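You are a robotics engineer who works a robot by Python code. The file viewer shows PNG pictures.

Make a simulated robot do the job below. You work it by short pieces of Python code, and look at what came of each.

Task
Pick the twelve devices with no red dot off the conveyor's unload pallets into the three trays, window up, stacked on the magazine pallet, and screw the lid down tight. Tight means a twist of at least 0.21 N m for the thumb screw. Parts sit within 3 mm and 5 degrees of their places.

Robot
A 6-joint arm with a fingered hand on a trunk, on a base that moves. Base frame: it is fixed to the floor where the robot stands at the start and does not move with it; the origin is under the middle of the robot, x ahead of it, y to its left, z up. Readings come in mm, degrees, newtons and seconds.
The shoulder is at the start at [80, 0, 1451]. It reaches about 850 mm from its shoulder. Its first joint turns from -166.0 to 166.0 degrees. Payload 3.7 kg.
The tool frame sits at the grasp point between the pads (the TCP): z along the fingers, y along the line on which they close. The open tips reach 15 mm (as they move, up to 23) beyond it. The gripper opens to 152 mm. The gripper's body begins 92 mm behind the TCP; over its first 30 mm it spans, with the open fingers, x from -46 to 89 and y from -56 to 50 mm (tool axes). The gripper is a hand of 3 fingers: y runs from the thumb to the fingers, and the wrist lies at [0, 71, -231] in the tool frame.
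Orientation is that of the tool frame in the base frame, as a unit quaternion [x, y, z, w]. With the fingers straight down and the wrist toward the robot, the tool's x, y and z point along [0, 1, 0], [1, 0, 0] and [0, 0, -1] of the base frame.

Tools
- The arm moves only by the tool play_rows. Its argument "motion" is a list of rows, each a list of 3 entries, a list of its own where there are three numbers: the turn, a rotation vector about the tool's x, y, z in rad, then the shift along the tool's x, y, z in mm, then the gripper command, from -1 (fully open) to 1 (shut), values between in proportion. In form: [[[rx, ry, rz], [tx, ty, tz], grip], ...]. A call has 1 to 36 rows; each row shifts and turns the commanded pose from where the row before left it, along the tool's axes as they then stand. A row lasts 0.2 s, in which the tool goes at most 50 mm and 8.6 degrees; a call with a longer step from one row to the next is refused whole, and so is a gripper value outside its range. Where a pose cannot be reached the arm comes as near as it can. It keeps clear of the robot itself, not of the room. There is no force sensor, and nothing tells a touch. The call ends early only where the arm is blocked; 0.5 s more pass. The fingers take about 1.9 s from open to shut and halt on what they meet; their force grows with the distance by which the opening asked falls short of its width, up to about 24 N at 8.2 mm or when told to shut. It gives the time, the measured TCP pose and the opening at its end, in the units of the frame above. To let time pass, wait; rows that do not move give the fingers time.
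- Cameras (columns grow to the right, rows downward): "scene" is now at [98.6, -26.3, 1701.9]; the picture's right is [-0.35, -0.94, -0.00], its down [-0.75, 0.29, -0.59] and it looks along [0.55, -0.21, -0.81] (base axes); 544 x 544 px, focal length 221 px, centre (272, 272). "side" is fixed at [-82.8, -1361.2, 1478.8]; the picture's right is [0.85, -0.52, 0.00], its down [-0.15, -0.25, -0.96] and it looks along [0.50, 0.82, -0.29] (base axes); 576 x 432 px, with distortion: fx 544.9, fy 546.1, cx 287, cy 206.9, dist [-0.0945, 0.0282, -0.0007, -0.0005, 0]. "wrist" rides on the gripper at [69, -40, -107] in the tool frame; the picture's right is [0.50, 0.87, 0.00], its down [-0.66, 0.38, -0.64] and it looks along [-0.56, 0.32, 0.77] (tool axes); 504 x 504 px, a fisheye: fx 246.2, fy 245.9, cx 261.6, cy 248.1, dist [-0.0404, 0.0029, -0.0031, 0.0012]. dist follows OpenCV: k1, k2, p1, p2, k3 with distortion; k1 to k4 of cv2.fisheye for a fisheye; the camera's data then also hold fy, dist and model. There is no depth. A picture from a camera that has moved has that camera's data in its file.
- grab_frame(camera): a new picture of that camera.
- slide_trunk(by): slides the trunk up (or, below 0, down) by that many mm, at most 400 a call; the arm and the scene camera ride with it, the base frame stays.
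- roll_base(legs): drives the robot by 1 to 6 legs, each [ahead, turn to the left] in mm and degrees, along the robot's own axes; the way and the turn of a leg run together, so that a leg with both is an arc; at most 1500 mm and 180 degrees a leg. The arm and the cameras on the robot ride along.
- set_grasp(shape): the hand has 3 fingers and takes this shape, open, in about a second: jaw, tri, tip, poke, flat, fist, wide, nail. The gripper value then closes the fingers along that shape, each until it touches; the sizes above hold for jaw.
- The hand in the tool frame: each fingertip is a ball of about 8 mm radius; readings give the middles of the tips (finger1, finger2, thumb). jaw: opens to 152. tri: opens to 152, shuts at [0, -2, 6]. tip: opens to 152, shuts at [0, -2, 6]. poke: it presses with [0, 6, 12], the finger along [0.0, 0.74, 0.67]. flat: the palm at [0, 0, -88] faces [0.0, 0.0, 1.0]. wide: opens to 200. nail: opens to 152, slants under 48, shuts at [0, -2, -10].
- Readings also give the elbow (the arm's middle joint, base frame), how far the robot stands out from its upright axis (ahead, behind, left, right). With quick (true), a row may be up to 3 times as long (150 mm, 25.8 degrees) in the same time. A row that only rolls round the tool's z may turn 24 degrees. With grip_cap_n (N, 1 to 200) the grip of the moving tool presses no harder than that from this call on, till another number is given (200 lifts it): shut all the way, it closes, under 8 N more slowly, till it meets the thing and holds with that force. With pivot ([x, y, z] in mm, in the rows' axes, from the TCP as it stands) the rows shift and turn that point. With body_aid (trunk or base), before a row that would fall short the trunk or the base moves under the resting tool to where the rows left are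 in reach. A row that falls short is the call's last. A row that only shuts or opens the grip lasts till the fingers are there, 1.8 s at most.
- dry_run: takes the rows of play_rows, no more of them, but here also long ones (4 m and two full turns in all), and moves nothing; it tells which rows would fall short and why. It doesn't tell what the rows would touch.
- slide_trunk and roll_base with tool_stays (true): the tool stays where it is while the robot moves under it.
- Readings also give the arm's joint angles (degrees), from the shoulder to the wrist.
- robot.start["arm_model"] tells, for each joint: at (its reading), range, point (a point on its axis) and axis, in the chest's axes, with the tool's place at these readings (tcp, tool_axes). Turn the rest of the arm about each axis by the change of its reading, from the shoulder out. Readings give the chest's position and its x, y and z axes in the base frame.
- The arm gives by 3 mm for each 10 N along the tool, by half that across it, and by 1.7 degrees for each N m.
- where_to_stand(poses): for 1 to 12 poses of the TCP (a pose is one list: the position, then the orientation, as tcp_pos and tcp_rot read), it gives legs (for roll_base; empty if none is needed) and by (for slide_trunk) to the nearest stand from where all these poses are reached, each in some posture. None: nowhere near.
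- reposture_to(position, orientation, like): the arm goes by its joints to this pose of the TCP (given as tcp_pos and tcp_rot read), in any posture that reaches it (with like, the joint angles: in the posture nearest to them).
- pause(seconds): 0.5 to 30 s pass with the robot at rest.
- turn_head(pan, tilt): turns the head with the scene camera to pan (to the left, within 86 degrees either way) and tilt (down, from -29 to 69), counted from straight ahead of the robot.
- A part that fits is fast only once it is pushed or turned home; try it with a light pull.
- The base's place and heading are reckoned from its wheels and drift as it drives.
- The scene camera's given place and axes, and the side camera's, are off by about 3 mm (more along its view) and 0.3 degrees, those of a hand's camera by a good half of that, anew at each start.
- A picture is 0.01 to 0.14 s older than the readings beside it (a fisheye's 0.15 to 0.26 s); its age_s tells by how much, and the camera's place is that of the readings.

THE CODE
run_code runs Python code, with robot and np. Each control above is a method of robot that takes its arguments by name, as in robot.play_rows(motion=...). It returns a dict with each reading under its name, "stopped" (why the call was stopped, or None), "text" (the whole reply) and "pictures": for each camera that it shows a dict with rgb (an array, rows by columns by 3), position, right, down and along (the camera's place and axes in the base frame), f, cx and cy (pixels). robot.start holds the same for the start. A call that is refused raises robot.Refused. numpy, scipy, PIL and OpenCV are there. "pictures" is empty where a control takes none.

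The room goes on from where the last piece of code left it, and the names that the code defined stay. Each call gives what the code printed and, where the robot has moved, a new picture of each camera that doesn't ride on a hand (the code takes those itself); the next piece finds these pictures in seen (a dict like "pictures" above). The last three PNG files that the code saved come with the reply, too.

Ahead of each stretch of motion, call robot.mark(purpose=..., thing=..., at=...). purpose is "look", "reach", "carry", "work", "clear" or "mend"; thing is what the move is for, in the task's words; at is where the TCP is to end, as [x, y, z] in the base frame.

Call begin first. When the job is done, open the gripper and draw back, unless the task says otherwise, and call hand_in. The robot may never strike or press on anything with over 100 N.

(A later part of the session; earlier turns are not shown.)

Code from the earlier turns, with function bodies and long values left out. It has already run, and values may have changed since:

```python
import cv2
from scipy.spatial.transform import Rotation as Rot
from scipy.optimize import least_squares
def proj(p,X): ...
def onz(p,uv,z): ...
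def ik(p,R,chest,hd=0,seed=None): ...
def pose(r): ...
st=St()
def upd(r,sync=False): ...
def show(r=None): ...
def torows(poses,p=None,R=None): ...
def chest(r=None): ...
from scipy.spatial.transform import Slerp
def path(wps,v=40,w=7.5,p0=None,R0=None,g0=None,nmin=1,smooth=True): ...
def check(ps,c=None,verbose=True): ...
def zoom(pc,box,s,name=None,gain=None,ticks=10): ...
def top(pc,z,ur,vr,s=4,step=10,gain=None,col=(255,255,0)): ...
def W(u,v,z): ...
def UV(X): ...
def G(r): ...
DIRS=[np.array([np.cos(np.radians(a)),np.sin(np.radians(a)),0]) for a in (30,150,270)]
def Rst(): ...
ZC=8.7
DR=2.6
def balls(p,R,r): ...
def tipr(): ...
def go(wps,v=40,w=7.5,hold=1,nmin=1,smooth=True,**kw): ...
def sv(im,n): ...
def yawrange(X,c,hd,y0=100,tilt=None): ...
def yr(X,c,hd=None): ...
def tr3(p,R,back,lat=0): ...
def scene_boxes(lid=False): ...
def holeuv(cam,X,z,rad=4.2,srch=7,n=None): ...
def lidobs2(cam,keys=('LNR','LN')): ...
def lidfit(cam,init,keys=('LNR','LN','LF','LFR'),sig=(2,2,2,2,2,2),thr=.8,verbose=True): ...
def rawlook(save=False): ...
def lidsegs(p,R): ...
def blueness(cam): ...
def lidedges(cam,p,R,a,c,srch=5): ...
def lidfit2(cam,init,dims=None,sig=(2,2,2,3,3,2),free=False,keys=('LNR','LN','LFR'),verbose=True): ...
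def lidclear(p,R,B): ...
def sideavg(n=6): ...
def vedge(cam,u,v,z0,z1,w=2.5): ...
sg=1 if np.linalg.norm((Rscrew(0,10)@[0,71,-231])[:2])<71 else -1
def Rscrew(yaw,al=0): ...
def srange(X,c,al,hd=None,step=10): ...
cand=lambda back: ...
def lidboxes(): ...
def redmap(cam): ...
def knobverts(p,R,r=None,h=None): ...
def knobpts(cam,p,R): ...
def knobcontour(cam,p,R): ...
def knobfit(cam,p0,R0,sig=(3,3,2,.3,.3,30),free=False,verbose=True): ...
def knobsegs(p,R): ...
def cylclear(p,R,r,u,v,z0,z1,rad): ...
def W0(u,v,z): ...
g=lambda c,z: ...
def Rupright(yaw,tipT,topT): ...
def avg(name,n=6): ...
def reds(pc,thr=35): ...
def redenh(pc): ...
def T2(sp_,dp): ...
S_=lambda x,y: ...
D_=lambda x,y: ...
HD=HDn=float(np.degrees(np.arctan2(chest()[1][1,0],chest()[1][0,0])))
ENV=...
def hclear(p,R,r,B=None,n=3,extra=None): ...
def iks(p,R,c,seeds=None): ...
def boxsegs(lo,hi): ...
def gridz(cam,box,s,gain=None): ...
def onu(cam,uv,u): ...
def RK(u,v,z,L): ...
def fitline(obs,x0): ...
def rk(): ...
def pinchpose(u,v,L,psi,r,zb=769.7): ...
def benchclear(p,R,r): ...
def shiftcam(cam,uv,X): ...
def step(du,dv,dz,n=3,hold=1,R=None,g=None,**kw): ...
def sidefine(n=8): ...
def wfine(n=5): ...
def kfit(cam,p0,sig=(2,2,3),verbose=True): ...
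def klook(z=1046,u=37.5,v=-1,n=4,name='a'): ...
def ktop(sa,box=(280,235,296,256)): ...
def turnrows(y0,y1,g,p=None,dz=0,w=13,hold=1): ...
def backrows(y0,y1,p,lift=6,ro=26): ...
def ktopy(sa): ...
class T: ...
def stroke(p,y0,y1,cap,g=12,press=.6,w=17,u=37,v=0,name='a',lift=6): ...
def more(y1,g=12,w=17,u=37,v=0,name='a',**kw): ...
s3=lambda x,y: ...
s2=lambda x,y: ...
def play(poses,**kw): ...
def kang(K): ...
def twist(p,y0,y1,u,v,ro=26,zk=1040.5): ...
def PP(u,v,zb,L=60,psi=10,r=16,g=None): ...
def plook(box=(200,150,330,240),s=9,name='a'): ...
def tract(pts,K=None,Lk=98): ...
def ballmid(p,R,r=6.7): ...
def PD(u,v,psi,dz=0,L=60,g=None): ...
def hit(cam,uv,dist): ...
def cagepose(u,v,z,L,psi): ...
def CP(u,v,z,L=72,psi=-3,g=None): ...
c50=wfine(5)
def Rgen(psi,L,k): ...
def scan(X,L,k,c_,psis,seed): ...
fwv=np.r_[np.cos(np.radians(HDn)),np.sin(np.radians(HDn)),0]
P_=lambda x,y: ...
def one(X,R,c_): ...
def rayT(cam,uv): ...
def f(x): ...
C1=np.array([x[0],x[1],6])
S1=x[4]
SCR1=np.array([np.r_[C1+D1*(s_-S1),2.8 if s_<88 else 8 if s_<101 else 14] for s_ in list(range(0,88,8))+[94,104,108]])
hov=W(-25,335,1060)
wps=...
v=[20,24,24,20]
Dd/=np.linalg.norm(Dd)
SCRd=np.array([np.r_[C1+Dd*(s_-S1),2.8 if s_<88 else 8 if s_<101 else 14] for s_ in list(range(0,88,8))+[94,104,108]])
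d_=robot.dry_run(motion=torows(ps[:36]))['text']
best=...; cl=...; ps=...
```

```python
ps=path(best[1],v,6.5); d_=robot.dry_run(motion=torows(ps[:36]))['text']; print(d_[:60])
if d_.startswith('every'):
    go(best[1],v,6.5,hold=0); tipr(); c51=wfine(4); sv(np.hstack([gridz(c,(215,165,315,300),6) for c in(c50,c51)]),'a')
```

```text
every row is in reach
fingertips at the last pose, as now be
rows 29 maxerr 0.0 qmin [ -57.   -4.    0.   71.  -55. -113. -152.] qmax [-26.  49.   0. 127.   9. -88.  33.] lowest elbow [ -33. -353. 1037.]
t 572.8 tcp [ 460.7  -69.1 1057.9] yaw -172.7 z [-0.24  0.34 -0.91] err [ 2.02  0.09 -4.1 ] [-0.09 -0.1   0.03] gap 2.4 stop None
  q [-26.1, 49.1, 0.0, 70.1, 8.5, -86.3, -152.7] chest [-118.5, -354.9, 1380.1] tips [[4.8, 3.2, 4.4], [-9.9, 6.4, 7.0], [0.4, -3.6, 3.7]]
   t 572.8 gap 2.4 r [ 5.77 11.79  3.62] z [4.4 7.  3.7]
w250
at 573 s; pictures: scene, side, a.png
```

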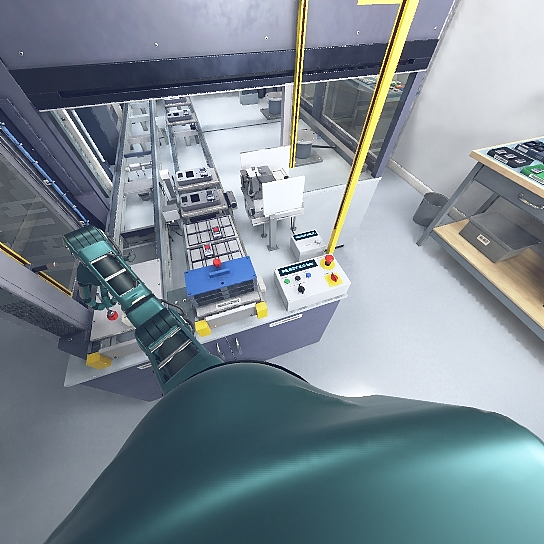

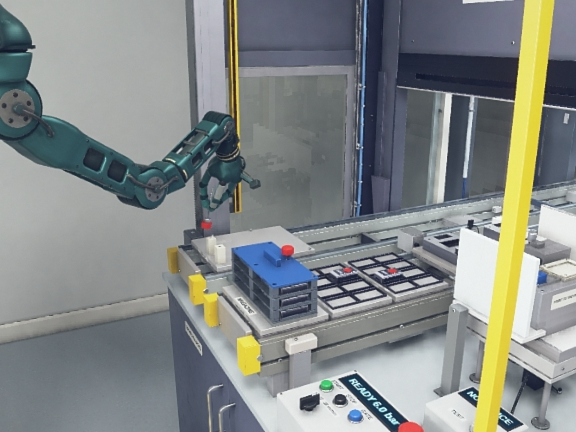

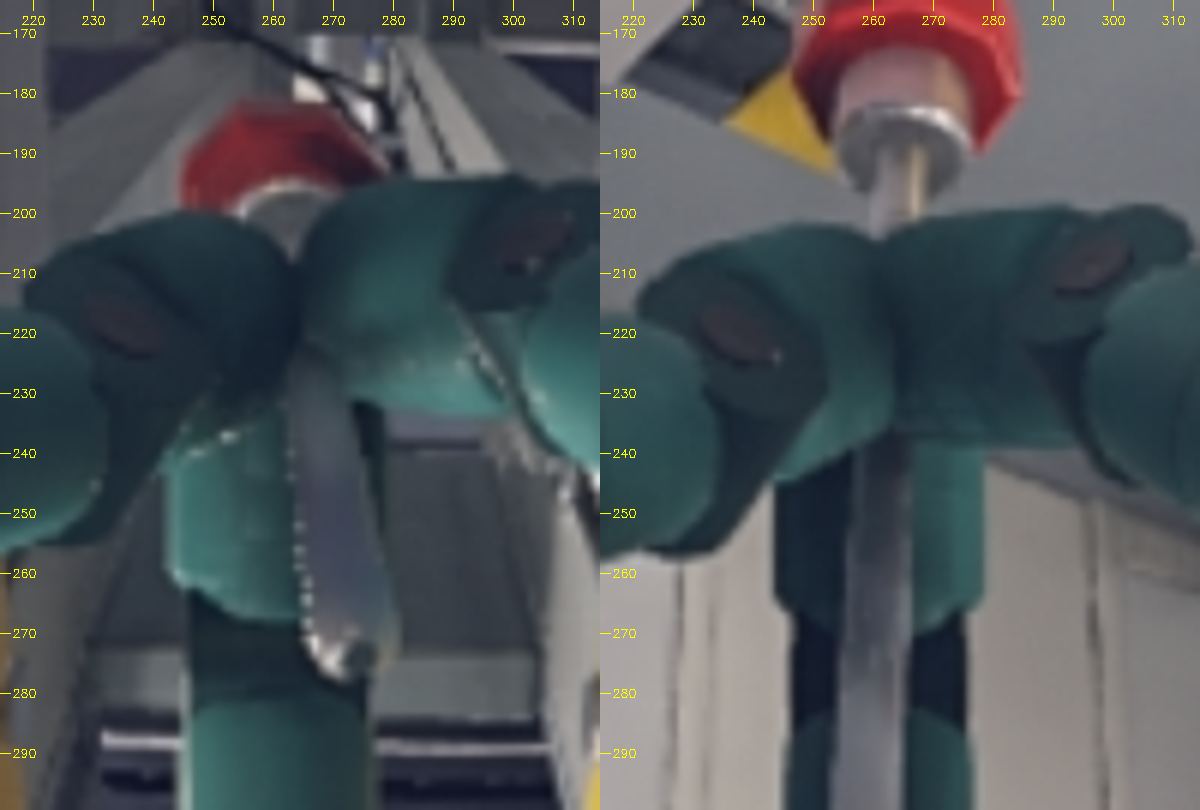

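```python
def roll(legs,**kw):
    c0_,A0=chest(); r=robot.roll_base(legs=legs,**kw); upd(r); c1_,A1=chest()
    global HDn
    HDn=float(np.degrees(np.arctan2(A1[1,0],A1[0,0]))); Rz=Rot.from_euler('z',HDn-np.degrees(np.arctan2(A0[1,0],A0[0,0])),degrees=True).as_matrix()
    if not kw.get('tool_stays'): st.p=np.r_[(c1_+Rz@(st.p-c0_))[:2],st.p[2]]; st.R=Rz@st.R
    show(); return r
robot.mark(purpose='mend',thing='dropped thumb screw',at=W(110,300,948).tolist())
r=roll([[150,0]]); tipr(); print(r['text'].split('\n')[-8:]); c52=wfine(4); sv(cv2.resize(c52['rgb'],None,fx=2,fy=2,interpolation=cv2.INTER_CUBIC),'a'); print(UV(pose(st.r)[0]))
```

```text
t 574.8 tcp [ 612.7  -78.  1057. ] yaw -172.6 z [-0.24  0.34 -0.91] err [ 3.18  0.27 -5.  ] [-0.19  0.11  0.11] gap 2.4 stop None
  q [-26.1, 49.4, 0.0, 69.6, 8.5, -86.2, -152.5] chest [32.6, -364.5, 1381.2] tips [[4.8, 3.2, 4.4], [-9.9, 6.4, 7.0], [0.4, -3.6, 3.7]]
   t 574.8 gap 2.4 r [ 5.77 11.79  3.62] z [4.4 7.  3.7]
['joint angles: [-26.1, 49.4, 0.0, 69.6, 8.5, -86.2, -152.5]', 'elbow: [373.3, -261.9, 1184.5]', 'trunk travel left (down, up): [-741.0, 99.0]', 'robot x, y, heading: [36.0, -365.5, -3.2]', 'stands out: [661.0, 268.0, 356.0, 304.0]', 'chest position: [32.6, -364.5, 1381.2]', 'chest axes: [[0.9982, -0.0599, 0.0005], [0.0599, 0.9982, -0.0001], [-0.0005, 0.0001, 1.0]]', 'head pan, tilt: [-20.7, 53.8]']
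w251
[ 129.19  340.01 1057.  ]
at 575 s; pictures: scene, side, a.png
```

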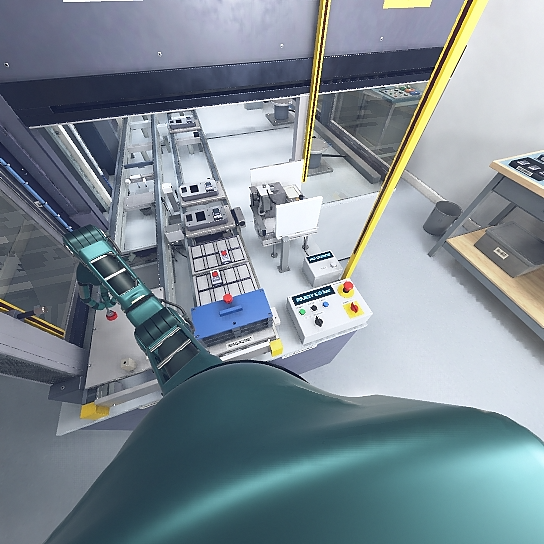

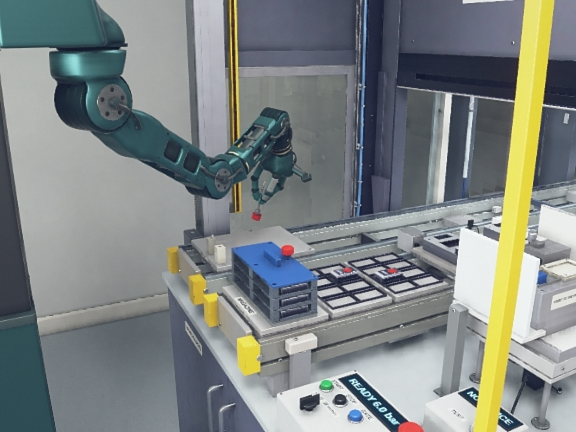

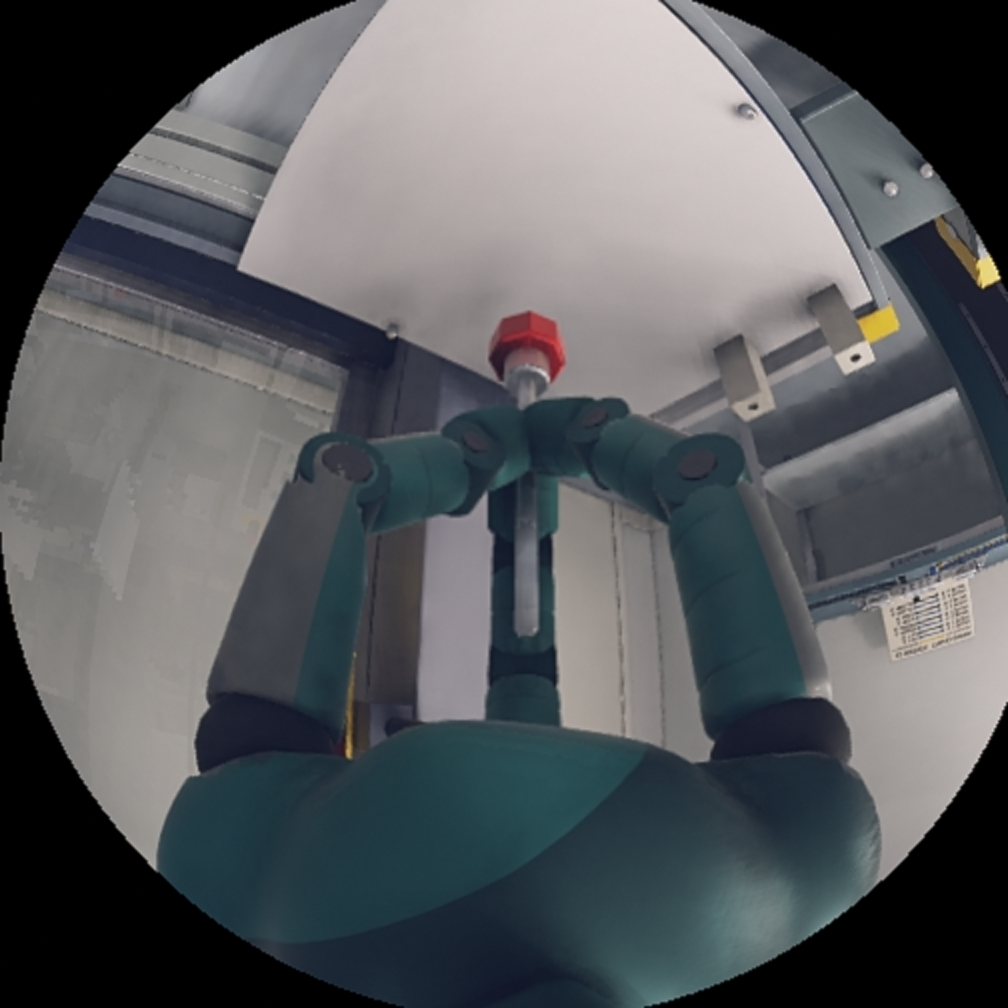

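```python
print(UV(onz(c52,[(377.3,203),(427.3,178.5)],965.5)).round(1),UV(onz(c52,[(119,135),(436,152)],921)).round(1))
t=c52['tool']; o=t[1].T@(c52['position']-t[0])
def f(x):
    C=np.array([x[0],x[1],5]); d=np.array([x[2],x[3],1]); d/=np.linalg.norm(d); P=np.array([C-d*x[4],C+d*(101-x[4]),C+d*(88-x[4])]); uv=proj(c52,P@t[1].T+t[0]); rk=14*246/np.linalg.norm(P[1]-o)
    return np.r_[uv[0]-[263.3,315],uv[1]-[263.7,177],uv[2]-[263.2,189.5],(x[0]+2.5)/1,(x[1]-1.6)/1,(rk*.99-19.3)/.5,(x[4]-47)/3]
x=least_squares(f,[-2,1.4,0.2,0,47]).x; print(x.round(2),f(x).round(1)); C1=np.array([x[0],x[1],5]); D1=np.array([x[2],x[3],1]); D1/=np.linalg.norm(D1); S1=x[4]; print('world dir',Rst().T@t[1]@D1,'knob top',UV(t[0]+t[1]@(C1+D1*(116-S1))))
off=np.array([2.5,0,-4.5]); ps1=138; e1=np.array([np.cos(np.radians(ps1)),np.sin(np.radians(ps1))]); Kc=np.array([75,345.]); Lg=116-S1
wps=[]
for al,L in((8,25),(22,26),(38,28),(54,31),(68,34),(79,36)):
    a=np.radians(al); h=Lg*np.cos(a)+13.3*np.sin(a); d=Lg*np.sin(a)-13.3*np.cos(a)+al/79*8; R=Rgen(133,L,0); g_=Kc-e1*d
    wps.append((W(g_[0],g_[1],921+h-(0 if al>10 else 1))-R@C1-Rst()@off,R,None)); print(al,UV(wps[-1][0]).round(1),hclear(wps[-1][0]+Rst()@off,R,8,n=1))
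wps=[(wps[0][0]+[0,0,14],Rgen(133,25,0),None)]+wps
ps=path(wps,[20,8,9,9,9,9,7],5); e,Q,EL=check(ps); print(robot.dry_run(motion=torows(ps[:36]))['text'][:60])
```

```text
[[-33.4 324.2 965.5]
 [-32.9 255.  965.5]] [[233.9 454.4 921. ]
 [-56.2 227.4 921. ]]
[-2.14  2.77  0.21 -0.12 49.66] [-0.3 -0.  -0.5  0.4  0.  -0.6  0.4  1.2 -0.2  0.9]
world dir [-0.13  0.15 -0.98] knob top [116.11 352.61 988.79]
8 [ 74.6 344.3 995.2] [(48.9, 'palL', 0, 0.0)]
22 [ 87.9 332.3 995.1] [(48.7, 'palL', 0, 0.0)]
38 [102.4 319.2 988.9] [(42.5, 'palL', 0, 0.0)]
54 [115.3 307.7 977.9] [(31.5, 'palL', 0, 0.0)]
68 [124.3 299.5 965. ] [(18.6, 'palL', 0, 0.0)]
79 [129.7 294.6 953.4] [(7.0, 'palL', 0, 0.0)]
rows 18 maxerr 0.0 qmin [ -29.   38.    0.   53.    8.  -88. -166.] qmax [ -17.   47.    0.   81.   25.  -71. -152.] lowest elbow [ 326. -266. 1133.]
every row is in reach
fingertips at the last pose, as now be
at 575 s; pictures: scene, side
```

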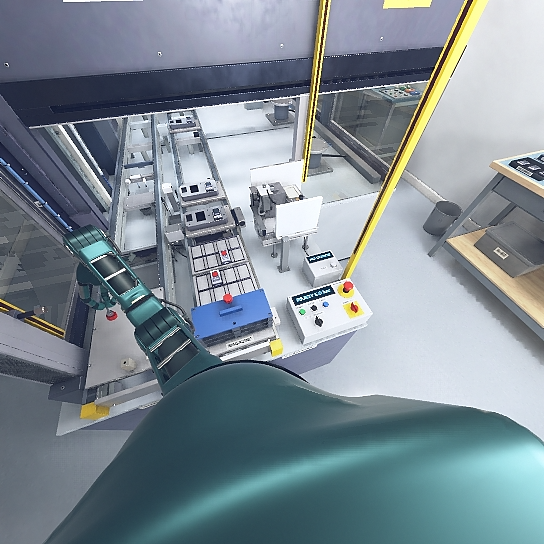

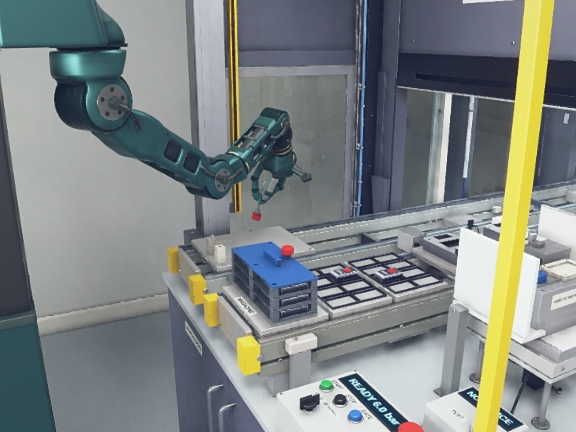

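```python
sv(np.hstack([top(c,921,(-70,260),(205,480),2.6,step=20) for c in(c51,c52)]),'a')
```

```text
at 575 s; pictures: a.png
```

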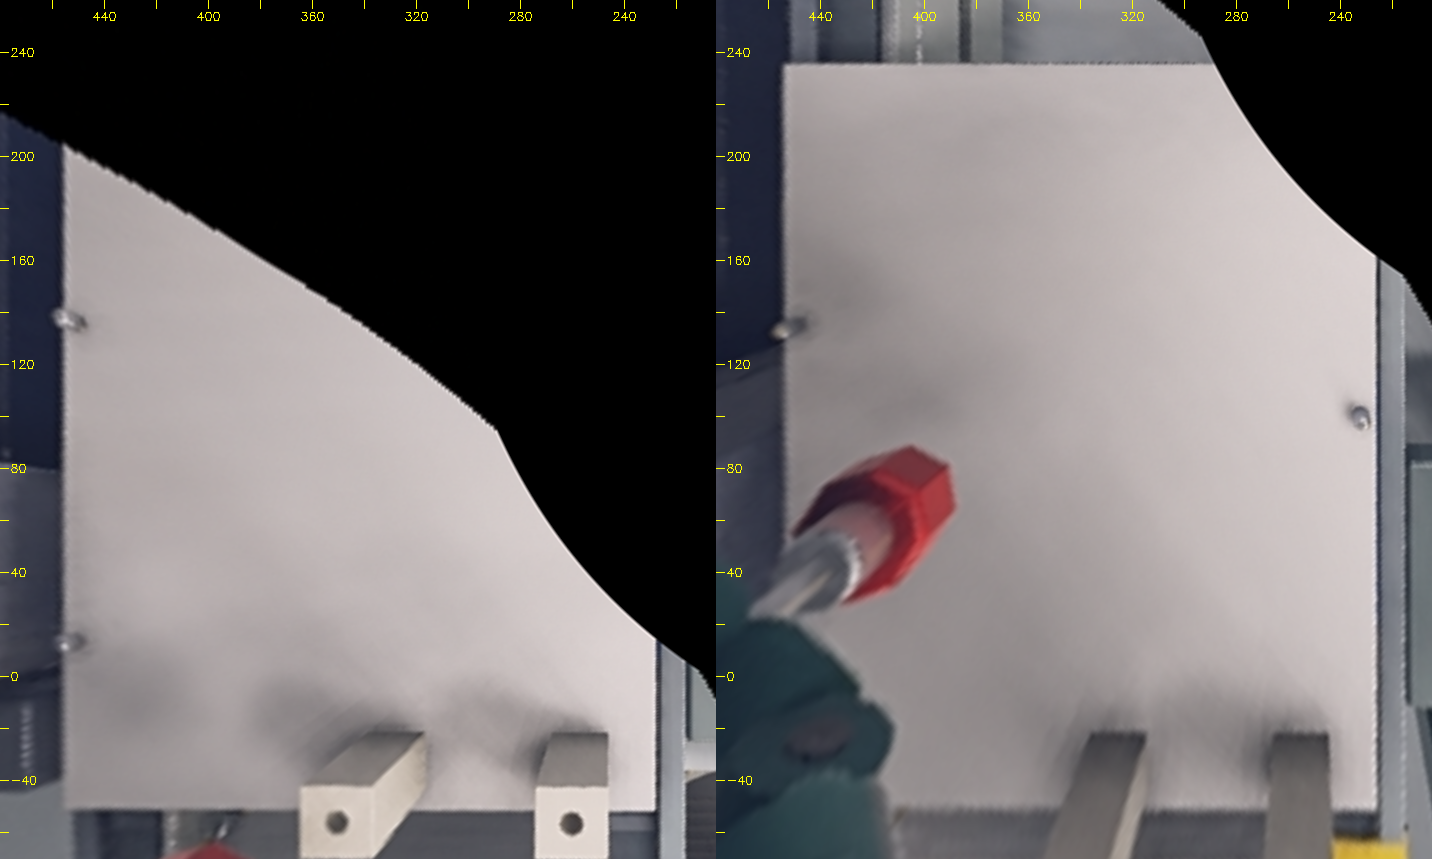

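```python
go(wps[:-1],[20,8,9,9,9,9],5,hold=1); tipr(); c53=wfine(4); sv(gridz(c53,(190,150,340,310),6),'a'); sa=sidefine(); sv(zoom(sa,(210,175,310,260),10),'b')
```

```text
rows 17 maxerr 0.0 qmin [ -29.   38.    0.   59.    8.  -88. -163.] qmax [ -18.   47.    0.   81.   22.  -74. -152.] lowest elbow [ 326. -266. 1133.]
t 578.6 tcp [ 606.3 -116.8  960.9] yaw -167.7 z [-0.35  0.44 -0.83] err [ 2.06  1.14 -4.12] [-0.16  0.16  0.09] gap 0.0 stop None
  q [-18.5, 43.7, 0.0, 57.0, 22.4, -73.2, -163.7] chest [33.1, -364.6, 1381.2] tips [[5.3, 2.3, 7.2], [-6.9, 4.2, 5.9], [0.0, -2.9, 5.2]]
   t 578.6 gap 0.0 r [5.78 8.08 2.9 ] z [7.2 5.9 5.2]
w252
at 579 s; pictures: scene, side, a.png, b.png
```

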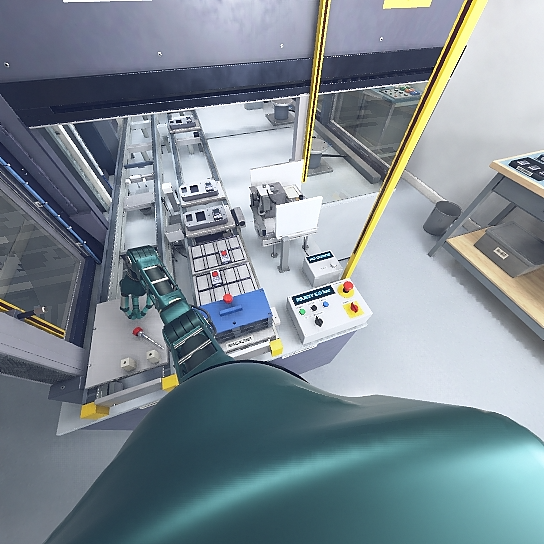

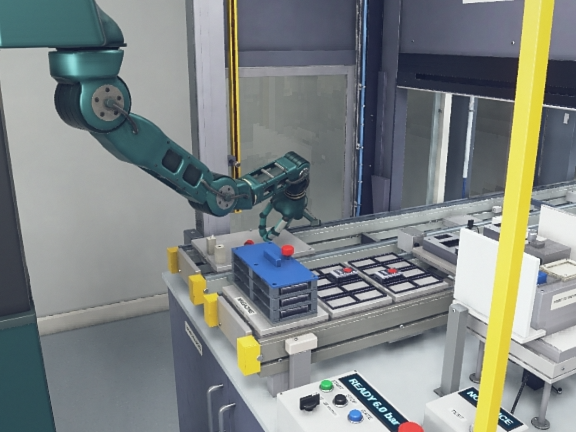

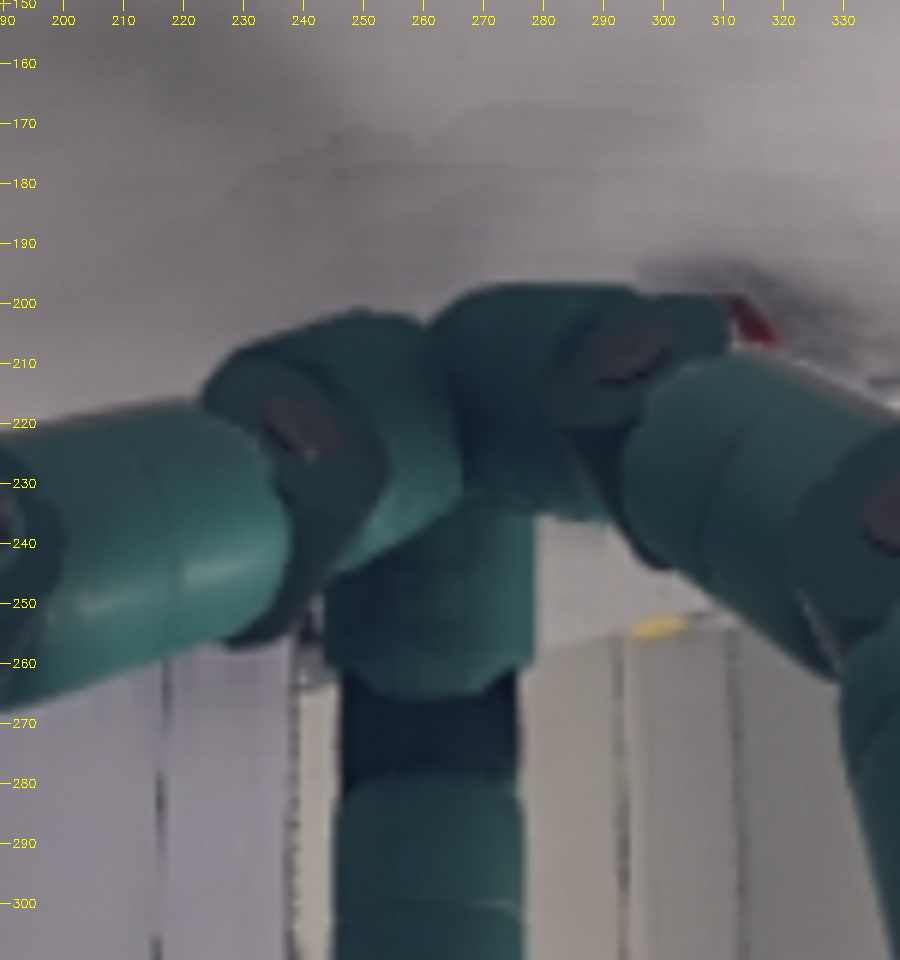

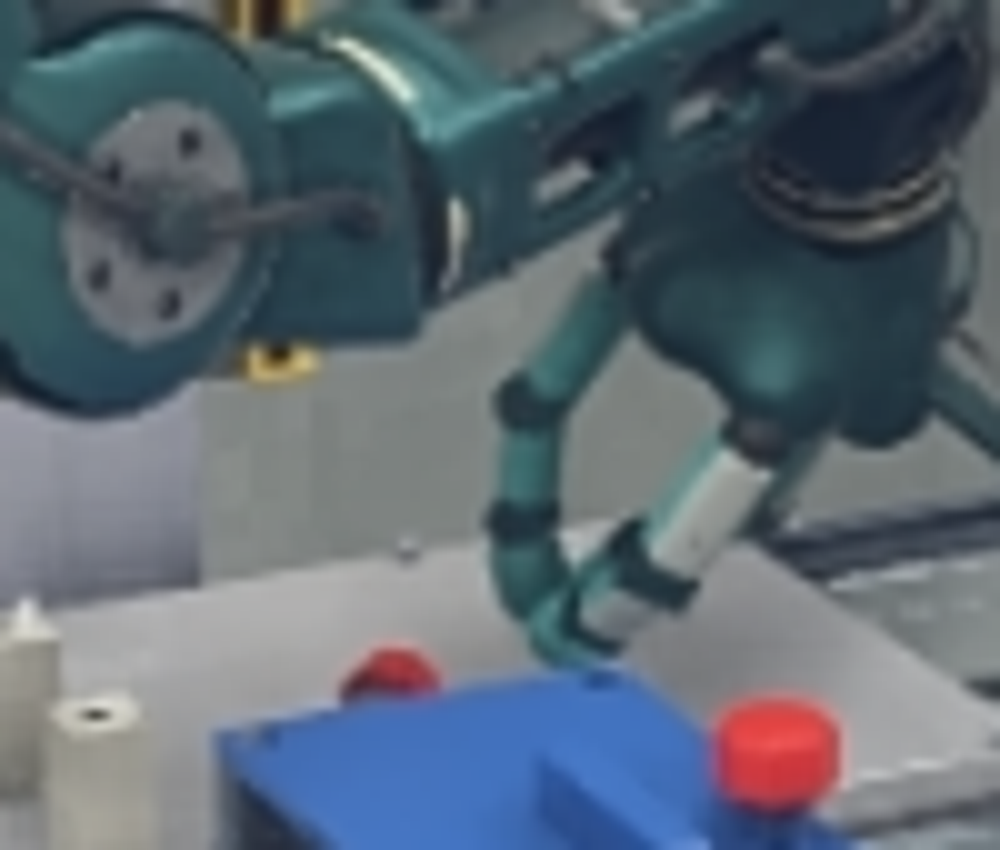

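```python
sc=avg('scene',10); sv(top(sc,928,(-70,200),(170,470),3.6,step=20),'a'); sv(cv2.resize(c53['rgb'],None,fx=2,fy=2,interpolation=cv2.INTER_CUBIC),'b')
```

```text
at 579 s; pictures: a.png, b.png
```

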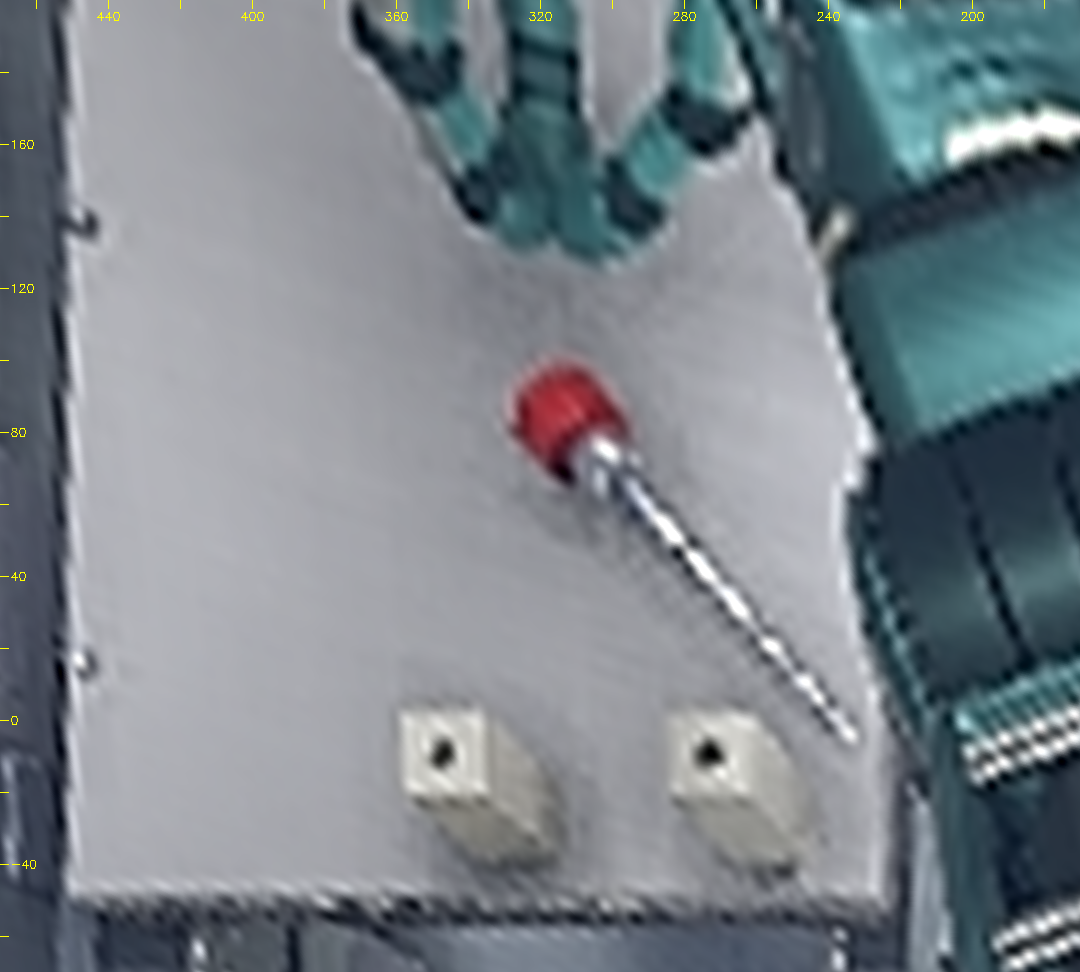

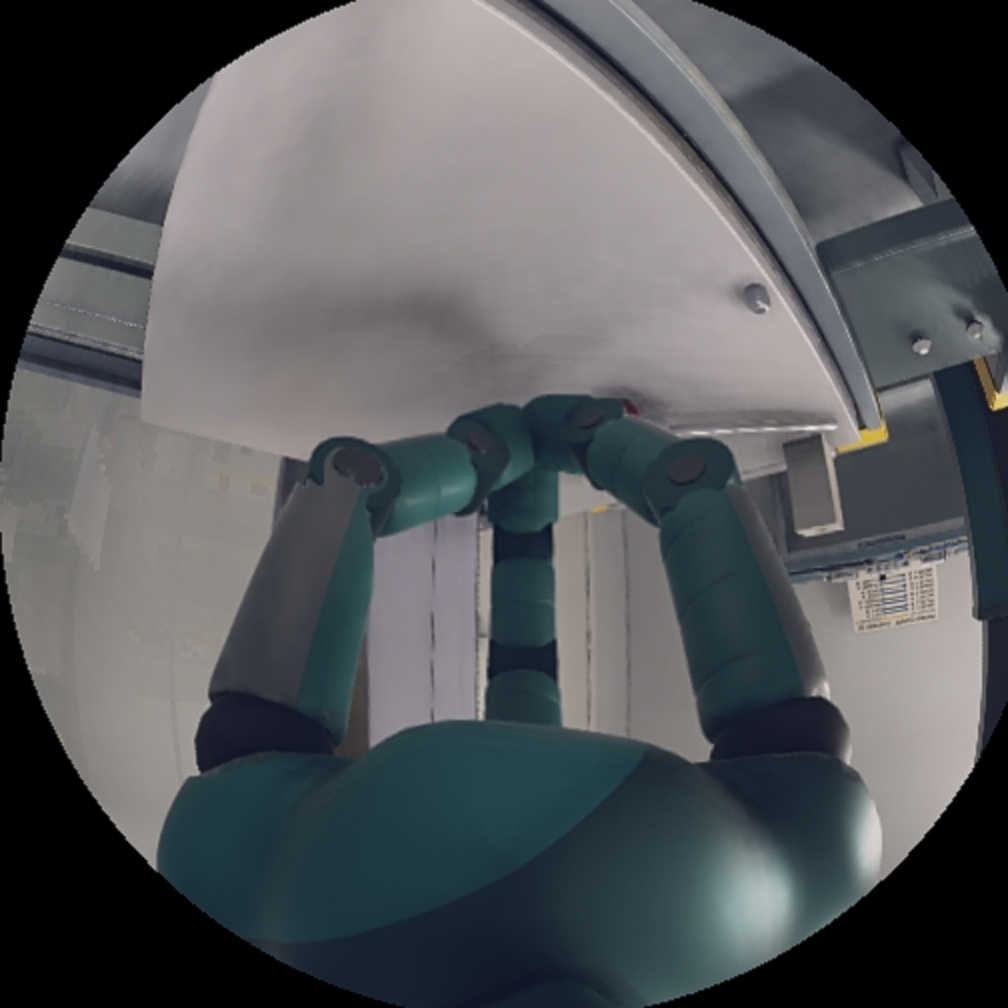

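```python
print('tip',UV(onz(c53,(418,214.3),923.8)),'shaft',UV(onz(c53,(340,213.5),930)))
sds=[[-20,30,0,70,0,-90,-130],[-20,30,0,70,0,-90,100]]
for zc_ in(1381,1430,1476):
    c_=np.r_[chest()[0][:2],zc_]
    for psi in(210,222,235):
        print(zc_,psi,[one((72,304,940),Rgen(psi,L,2),c_) for L in(28,34,40,46)])
    print('   k0',[one((72,304,940),Rgen(222,L,0),c_) for L in(28,34)])
```

```text
tip [[-12.21 236.45 923.8 ]] shaft [[ 53.3  289.08 930.  ]]
1381 210 [None, None, None, None]
1381 222 [None, None, None, None]
1381 235 [None, None, None, None]
   k0 [None, None]
1430 210 [None, None, None, None]
1430 222 [None, None, None, None]
1430 235 [None, None, None, None]
   k0 [None, None]
1476 210 [None, None, None, None]
1476 222 [None, None, None, None]
1476 235 [None, None, None, None]
   k0 [None, None]
at 579 s; pictures: none, as the robot has not moved
```

```python
def one2(X,R,c_):
    out=[]
    for sd_2 in sds:
        q,e=ik(W(*X),R,c_,HDn,np.radians(sd_2)); out.append((round(e,1),np.degrees(q).round().astype(int).tolist()))
    return min(out)
for fwd,zc_ in((0,1381),(0,1300),(80,1381),(80,1476),(130,1476)):
    c_=np.r_[chest()[0][:2],zc_]+fwv*fwd; print(fwd,zc_,[one2((72,304,940),Rgen(222,L,2),c_) for L in(28,36,44)])
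c_=chest()[0]
print('vertical',[(y,one2((72,330,940),Rscrew(y),c_)) for y in(60,80,102,150,190,200,210,225)])
print('horizontal at hole',[(k,zc_,one2((-38,0,1120),Rgen(0,90,k),np.r_[chest()[0][:2],zc_]-fwv*220)) for k in(0,1,2) for zc_ in(1476,1300)])
```

```text
0 1381 [(np.float64(11.6), [-41, 63, 0, 13, -34, -81, -121]), (np.float64(32.3), [-41, 63, 0, 13, -34, -84, -124]), (np.float64(53.1), [-41, 63, 0, 13, -33, -86, -127])]
0 1300 [(np.float64(0.0), [-41, 64, 0, 29, -34, -97, -131]), (np.float64(17.0), [-41, 70, 0, 13, -34, -93, -129]), (np.float64(37.6), [-41, 70, 0, 13, -34, -95, -132])]
80 1381 [(np.float64(0.0), [-47, 44, 0, 53, -34, -104, -129]), (np.float64(0.0), [-46, 56, 0, 25, -33, -97, -125]), (np.float64(18.6), [-46, 61, 0, 13, -32, -94, -124])]
80 1476 [(np.float64(4.7), [-47, 53, 0, 13, -34, -77, -111]), (np.float64(25.3), [-46, 53, 0, 13, -33, -80, -115]), (np.float64(45.9), [-46, 54, 0, 13, -32, -82, -118])]
130 1476 [(np.float64(0.0), [-51, 38, 0, 44, -32, -94, -117]), (np.float64(7.1), [-50, 52, 0, 13, -31, -84, -112]), (np.float64(27.6), [-50, 52, 0, 13, -30, -86, -116])]
vertical [(60, (np.float64(14.0), [-39, 64, 0, 13, -13, -113, -21])), (80, (np.float64(7.0), [-41, 64, 0, 13, -24, -108, -38])), (102, (np.float64(0.0), [-43, 56, 0, 32, -35, -108, -62])), (150, (np.float64(0.0), [-44, 39, 0, 66, -39, -92, -110])), (190, (np.float64(0.0), [-40, 32, 0, 80, -21, -77, -149])), (200, (np.float64(0.0), [-39, 31, 0, 81, -14, -74, -160])), (210, (np.float64(0.0), [-38, 30, 0, 82, -6, -73, -171])), (225, (np.float64(0.8), [-35, 30, 0, 82, 6, -73, 172]))]
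horizontal at hole [(0, 1476, (np.float64(0.0), [-10, 0, 0, 102, -58, -56, -5])), (0, 1300, (np.float64(0.0), [-10, 12, 0, 128, -45, -81, -38])), (1, 1476, (np.float64(11.3), [-2, 1, 0, 78, 6, 51, 172])), (1, 1300, (np.float64(3.0), [1, 2, 0, 116, 7, 12, 172])), (2, 1476, (np.float64(0.0), [13, 0, 0, 102, 57, -56, 6])), (2, 1300, (np.float64(0.0), [13, 12, 0, 128, 45, -81, 38]))]
at 579 s; pictures: none, as the robot has not moved
```

```python
sds=[[-20,30,0,70,-30,-90,-60],[-10,0,0,100,-58,-56,-5]]
c_=chest()[0]; TP=np.array([-11,236.5]); ps1=40.; e1=np.array([np.cos(np.radians(ps1)),np.sin(np.radians(ps1))]); G0=TP+e1*103; print(G0)
for L in(0,6,10): print(L,one2((G0[0],G0[1],940),Rgen(ps1,L,0),c_),one2((G0[0],G0[1],990),Rgen(ps1,L,0),c_))
for zc_ in(1381,1430,1476):
    for psi in(0,-20,20):
        print(zc_,psi,[one2((-38,0,z),Rgen(psi,90,0),np.r_[c_[:2],zc_]) for z in(1135,1040)])
Rq=Rgen(ps1,8,0); sl=Slerp([0,1],Rot.from_matrix([st.R,Rq]))
wps=[(st.p+Rst()@[-8,0,28],sl(.2).as_matrix(),G(14)),(W(G0[0],G0[1],985)-Rq@[0,0,0],Rq,G(30))]
ps=path(wps,25,7.5); e,Q,EL=check(ps); print([hclear(p_-[0,0,4],R_,30,n=1)[0][:2] for p_,R_,g_ in ps])
```

```text
[ 67.9  302.71]
0 (np.float64(0.0), [-41, 48, 0, 48, -37, -115, -67]) (np.float64(22.7), [-41, 59, 0, 34, -37, -115, -68])
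6 (np.float64(2.2), [-41, 42, 0, 60, -37, -115, -68]) (np.float64(30.3), [-41, 47, 0, 57, -39, -115, -73])
10 (np.float64(0.4), [-41, 38, 0, 67, -37, -115, -67]) (np.float64(28.5), [-41, 40, 0, 71, -39, -115, -74])
1381 0 [(np.float64(13.3), [-38, -33, 0, 147, -69, -85, -3]), (np.float64(0.0), [-35, -36, 0, 132, -69, -76, 13])]
1381 -20 [(np.float64(0.0), [-49, -16, 0, 142, -84, -114, -8]), (np.float64(0.0), [-49, -21, 0, 124, -74, -109, 16])]
1381 20 [(np.float64(18.5), [26, -38, 0, 147, 16, -35, -80]), (np.float64(0.0), [23, -40, 0, 133, 14, -23, -81])]
1430 0 [(np.float64(0.0), [-35, -35, 0, 141, -67, -80, 3]), (np.float64(0.0), [-35, -35, 0, 120, -72, -73, 23])]
1430 -20 [(np.float64(0.0), [-49, -20, 0, 134, -78, -112, 5]), (np.float64(0.0), [-49, -21, 0, 114, -71, -106, 27])]
1430 20 [(np.float64(0.0), [23, -40, 0, 143, 10, -32, -76]), (np.float64(0.0), [23, -38, 0, 122, 24, -13, -91])]
1476 0 [(np.float64(0.0), [-35, -36, 0, 132, -69, -76, 13]), (np.float64(0.0), [-35, -33, 0, 109, -75, -70, 32])]
1476 -20 [(np.float64(0.0), [-49, -21, 0, 124, -74, -109, 16]), (np.float64(0.0), [-49, -20, 0, 103, -69, -103, 36])]
1476 20 [(np.float64(0.0), [23, -40, 0, 133, 14, -23, -81]), (np.float64(0.0), [23, -36, 0, 110, 58, -6, -125])]
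rows 14 maxerr 27.2 qmin [ -41.   36.    0.   63.  -39. -115. -159.] qmax [-19.  43.   0.  84.  20. -76. -73.] lowest elbow [ 317. -267. 1125.]
[(18.6, 'palL'), (30.1, 'palL'), (39.5, 'palL'), (40.0, 'palL'), (40.0, 'palL'), (40.1, 'palL'), (40.2, 'palL'), (40.4, 'palL'), (40.4, 'palL'), (40.4, 'palL'), (40.1, 'palL'), (39.5, 'palL'), (38.8, 'palL'), (37.4, 'h2')]
at 579 s; pictures: none, as the robot has not moved
```

```python
def qq(X,R,c_):
    q,e=ik(W(*X),R,c_,HDn,np.radians([-40,35,0,70,-37,-100,-67])); d=np.degrees(q); return (int(round(e)),int(d[3]),int(d[5]))
for fwd in(0,60):
  for zc_ in(1430,1476):
    c_=np.r_[chest()[0][:2],zc_]+fwv*fwd
    for sk in(0,10):
        print(fwd,zc_,sk,[(L,qq((G0[0],G0[1],939),Rgen(ps1+sk,L,0),c_),qq((G0[0],G0[1],975),Rgen(ps1+sk,L,0),c_)) for L in(4,10,16)])
```

```text
0 1430 0 [(4, (0, 44, -106), (0, 53, -113)), (10, (0, 57, -106), (0, 65, -112)), (16, (0, 67, -105), (0, 73, -111))]
0 1430 10 [(4, (0, 50, -103), (0, 59, -109)), (10, (0, 62, -102), (0, 69, -108)), (16, (0, 71, -100), (0, 77, -106))]
0 1476 0 [(4, (0, 13, -88), (0, 41, -103)), (10, (0, 44, -97), (0, 55, -104)), (16, (0, 56, -96), (0, 65, -103))]
0 1476 10 [(4, (0, 33, -92), (0, 47, -101)), (10, (0, 50, -93), (0, 59, -100)), (16, (0, 60, -92), (0, 69, -98))]
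60 1430 0 [(4, (8, 63, -114), (31, 66, -114)), (10, (3, 74, -114), (24, 80, -114)), (16, (0, 81, -113), (14, 87, -114))]
60 1430 10 [(4, (0, 69, -112), (14, 74, -114)), (10, (0, 77, -111), (6, 83, -114)), (16, (0, 84, -108), (0, 90, -113))]
60 1476 0 [(4, (0, 54, -108), (2, 62, -114)), (10, (0, 64, -107), (0, 72, -114)), (16, (0, 72, -105), (0, 79, -111))]
60 1476 10 [(4, (0, 58, -104), (0, 67, -111)), (10, (0, 68, -103), (0, 75, -109)), (16, (0, 75, -100), (0, 82, -106))]
at 579 s; pictures: none, as the robot has not moved
```

```python
print(DIRS,DR,ZC,sg)
show()
c=wfine(4); s_=robot.grab_frame(camera='scene')['pictures']['scene']; sd_=robot.grab_frame(camera='side')['pictures']['side']
sv(zoom(c,(0,0,504,504),2),'a'); sv(zoom(s_,(0,0,544,544),2),'b'); sv(zoom(sd_,(0,0,576,432),2),'c')
```

```text
[array([0.87, 0.5 , 0.  ]), array([-0.87,  0.5 ,  0.  ]), array([-0., -1.,  0.])] 2.6 8.7 -1
t 578.6 tcp [ 606.3 -116.8  960.9] yaw -167.7 z [-0.35  0.44 -0.83] err [ 2.06  1.14 -4.12] [-0.16  0.16  0.09] gap 0.0 stop None
  q [-18.5, 43.7, 0.0, 57.0, 22.4, -73.2, -163.7] chest [33.1, -364.6, 1381.2] tips [[5.3, 2.3, 7.2], [-6.9, 4.2, 5.9], [0.0, -2.9, 5.2]]
w253
at 579 s; pictures: a.png, b.png, c.png
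```

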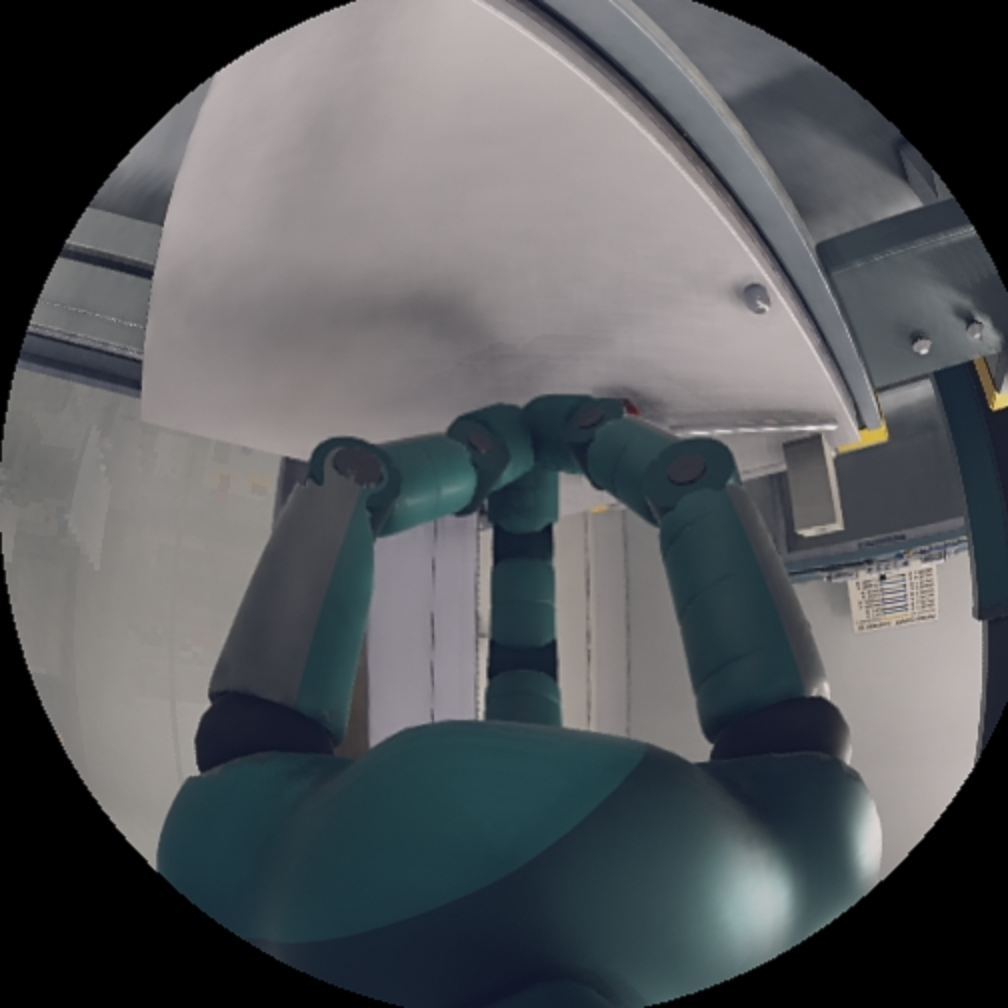

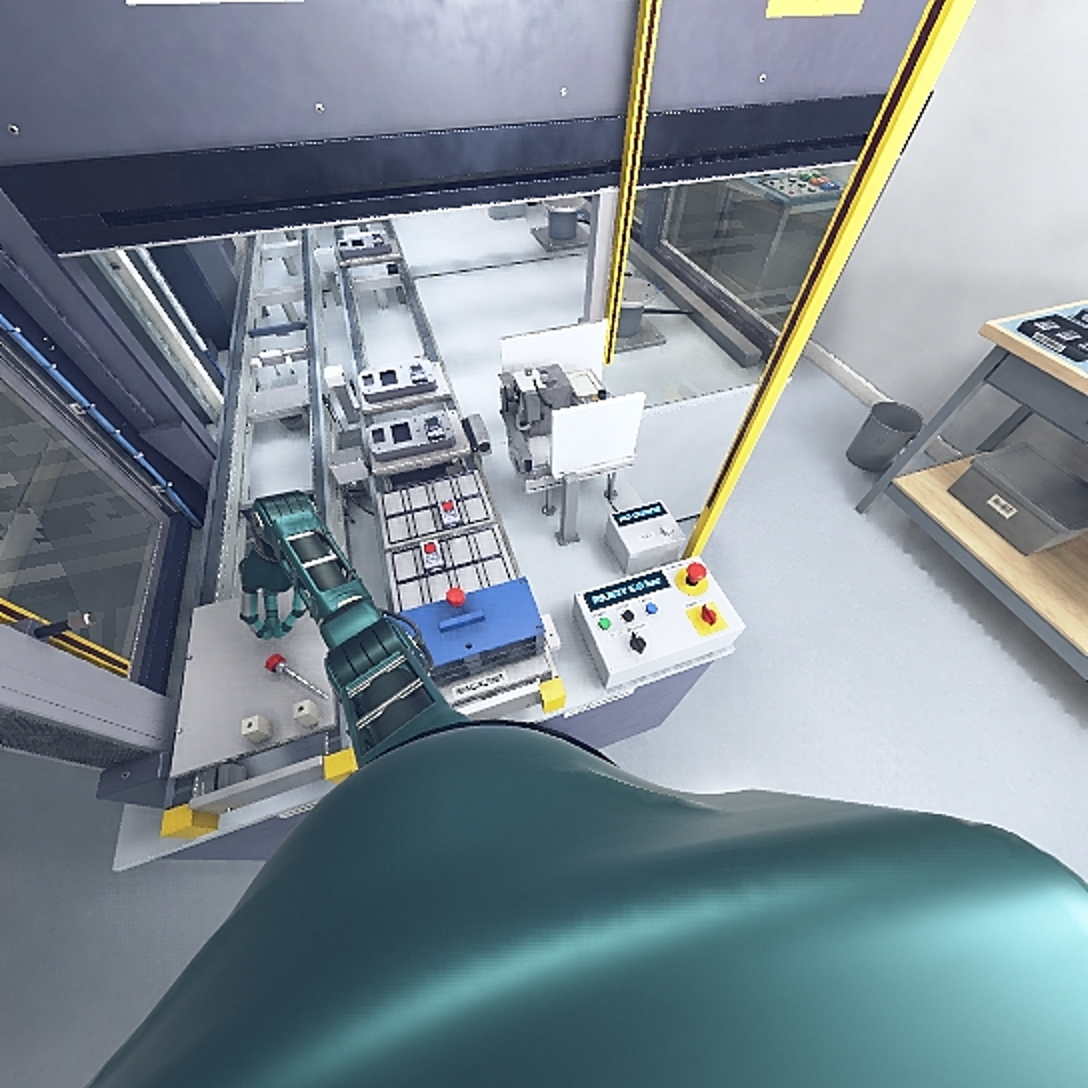

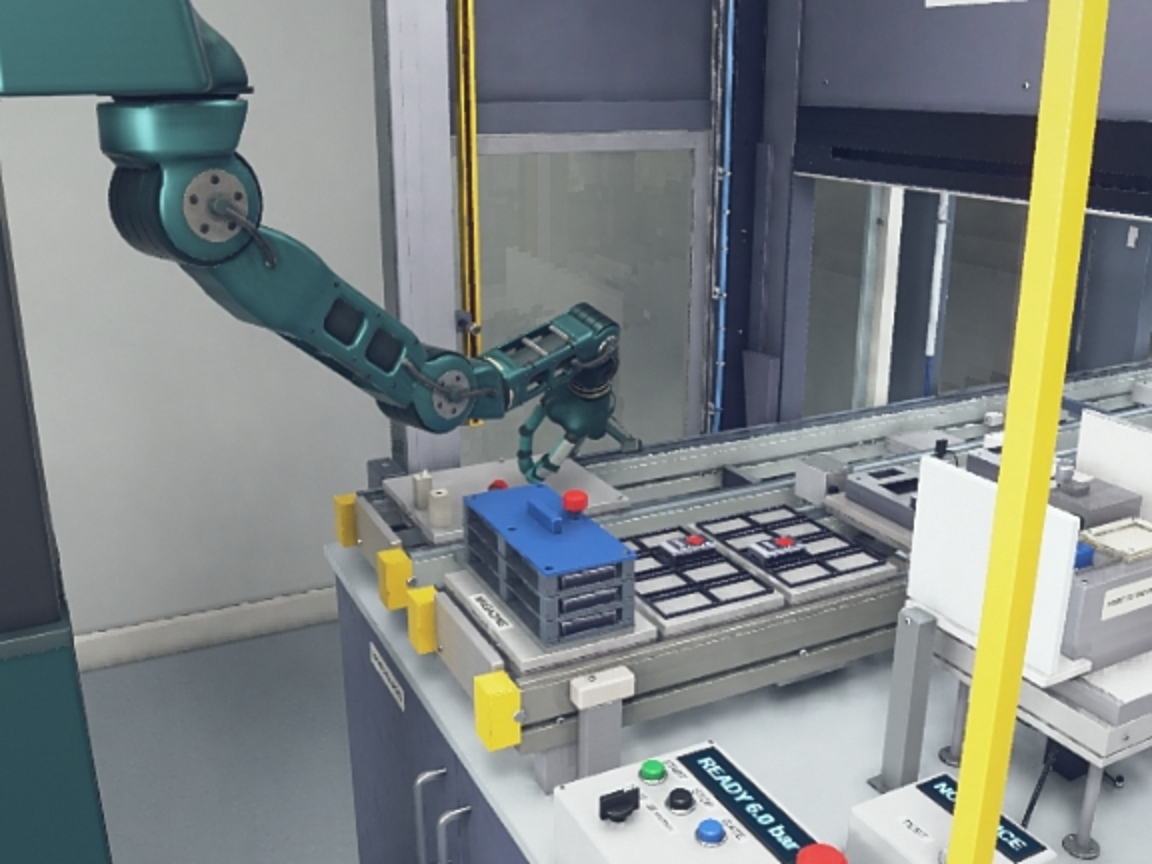

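```python
print(TP,ps1,e1,G0)
c0_,A0_=chest(); cN=c0_+[0,0,95]
# re-measure the screw with the scene camera
s_=avg('scene',6)
sv(top(s_,932,(-50,130),(200,380),5),'a')
p1=st.p+[0,0,95]
for psi in (40,45):
  for L in (6,10):
    R=Rgen(psi,L,0)
    ps=path([(W(*G0[:2],985),R,G(34)),(W(*G0[:2],941),R,G(34))],p0=p1,R0=st.R,g0=st.g)
    e,Q,EL=check(ps,cN); print(psi,L,Q[-1].round(), min(hclear(p,R_,46-38*g,n=1,B={k:v for k,v in ENV.items() if k!='palL'})[0] for p,R_,g in ps), UV(balls(ps[-1][0],R,20)).round(1).tolist())
print(hclear(p1,st.R,8))
print(UV(st.p+st.R@[0,71,-231]))
```

```text
[-11.  236.5] 40.0 [0.77 0.64] [ 67.9  302.71]
rows 16 maxerr 0.0 qmin [ -41.   31.    0.   32.  -35. -107. -159.] qmax [-19.  46.   0.  83.  20. -75. -53.] lowest elbow [ 294. -267. 1203.]
40 6 [-41.  46.   0.  32. -33. -95. -53.] (12.0, 'railL', 2, 0.0) [[47.4, 311.0, 931.6], [85.8, 317.7, 935.2], [72.5, 281.0, 931.6]]
rows 16 maxerr 0.0 qmin [ -41.   30.    0.   45.  -35. -107. -159.] qmax [-19.  41.   0.  85.  20. -75. -55.] lowest elbow [ 288. -272. 1198.]
40 10 [-41.  39.   0.  45. -33. -97. -55.] (11.3, 'railL', 2, 0.0) [[47.9, 311.5, 930.9], [86.0, 317.9, 936.8], [73.1, 281.5, 930.9]]
rows 15 maxerr 0.0 qmin [ -41.   31.    0.   37.  -36. -105. -159.] qmax [-19.  43.   0.  83.  20. -75. -59.] lowest elbow [ 296. -272. 1203.]
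45 6 [-41.  43.   0.  37. -35. -95. -59.] (12.4, 'railL', 2, 0.0) [[46.7, 309.2, 931.6], [84.4, 319.2, 935.2], [74.4, 281.5, 931.6]]
rows 15 maxerr 0.0 qmin [ -41.   30.    0.   48.  -36. -105. -159.] qmax [-19.  41.   0.  84.  20. -75. -60.] lowest elbow [ 286. -270. 1197.]
45 10 [-41.  38.   0.  48. -34. -96. -60.] (11.8, 'railL', 2, 0.0) [[47.2, 309.7, 930.9], [84.7, 319.5, 936.8], [74.9, 282.0, 930.9]]
[(99.2, 'bracket', 1, 2.0), (118.1, 'palL', 0, 0.0), (132.9, 'railL', 0, 0.0)]
[ 147.39  184.59 1176.38]
at 579 s; pictures: a.png
```

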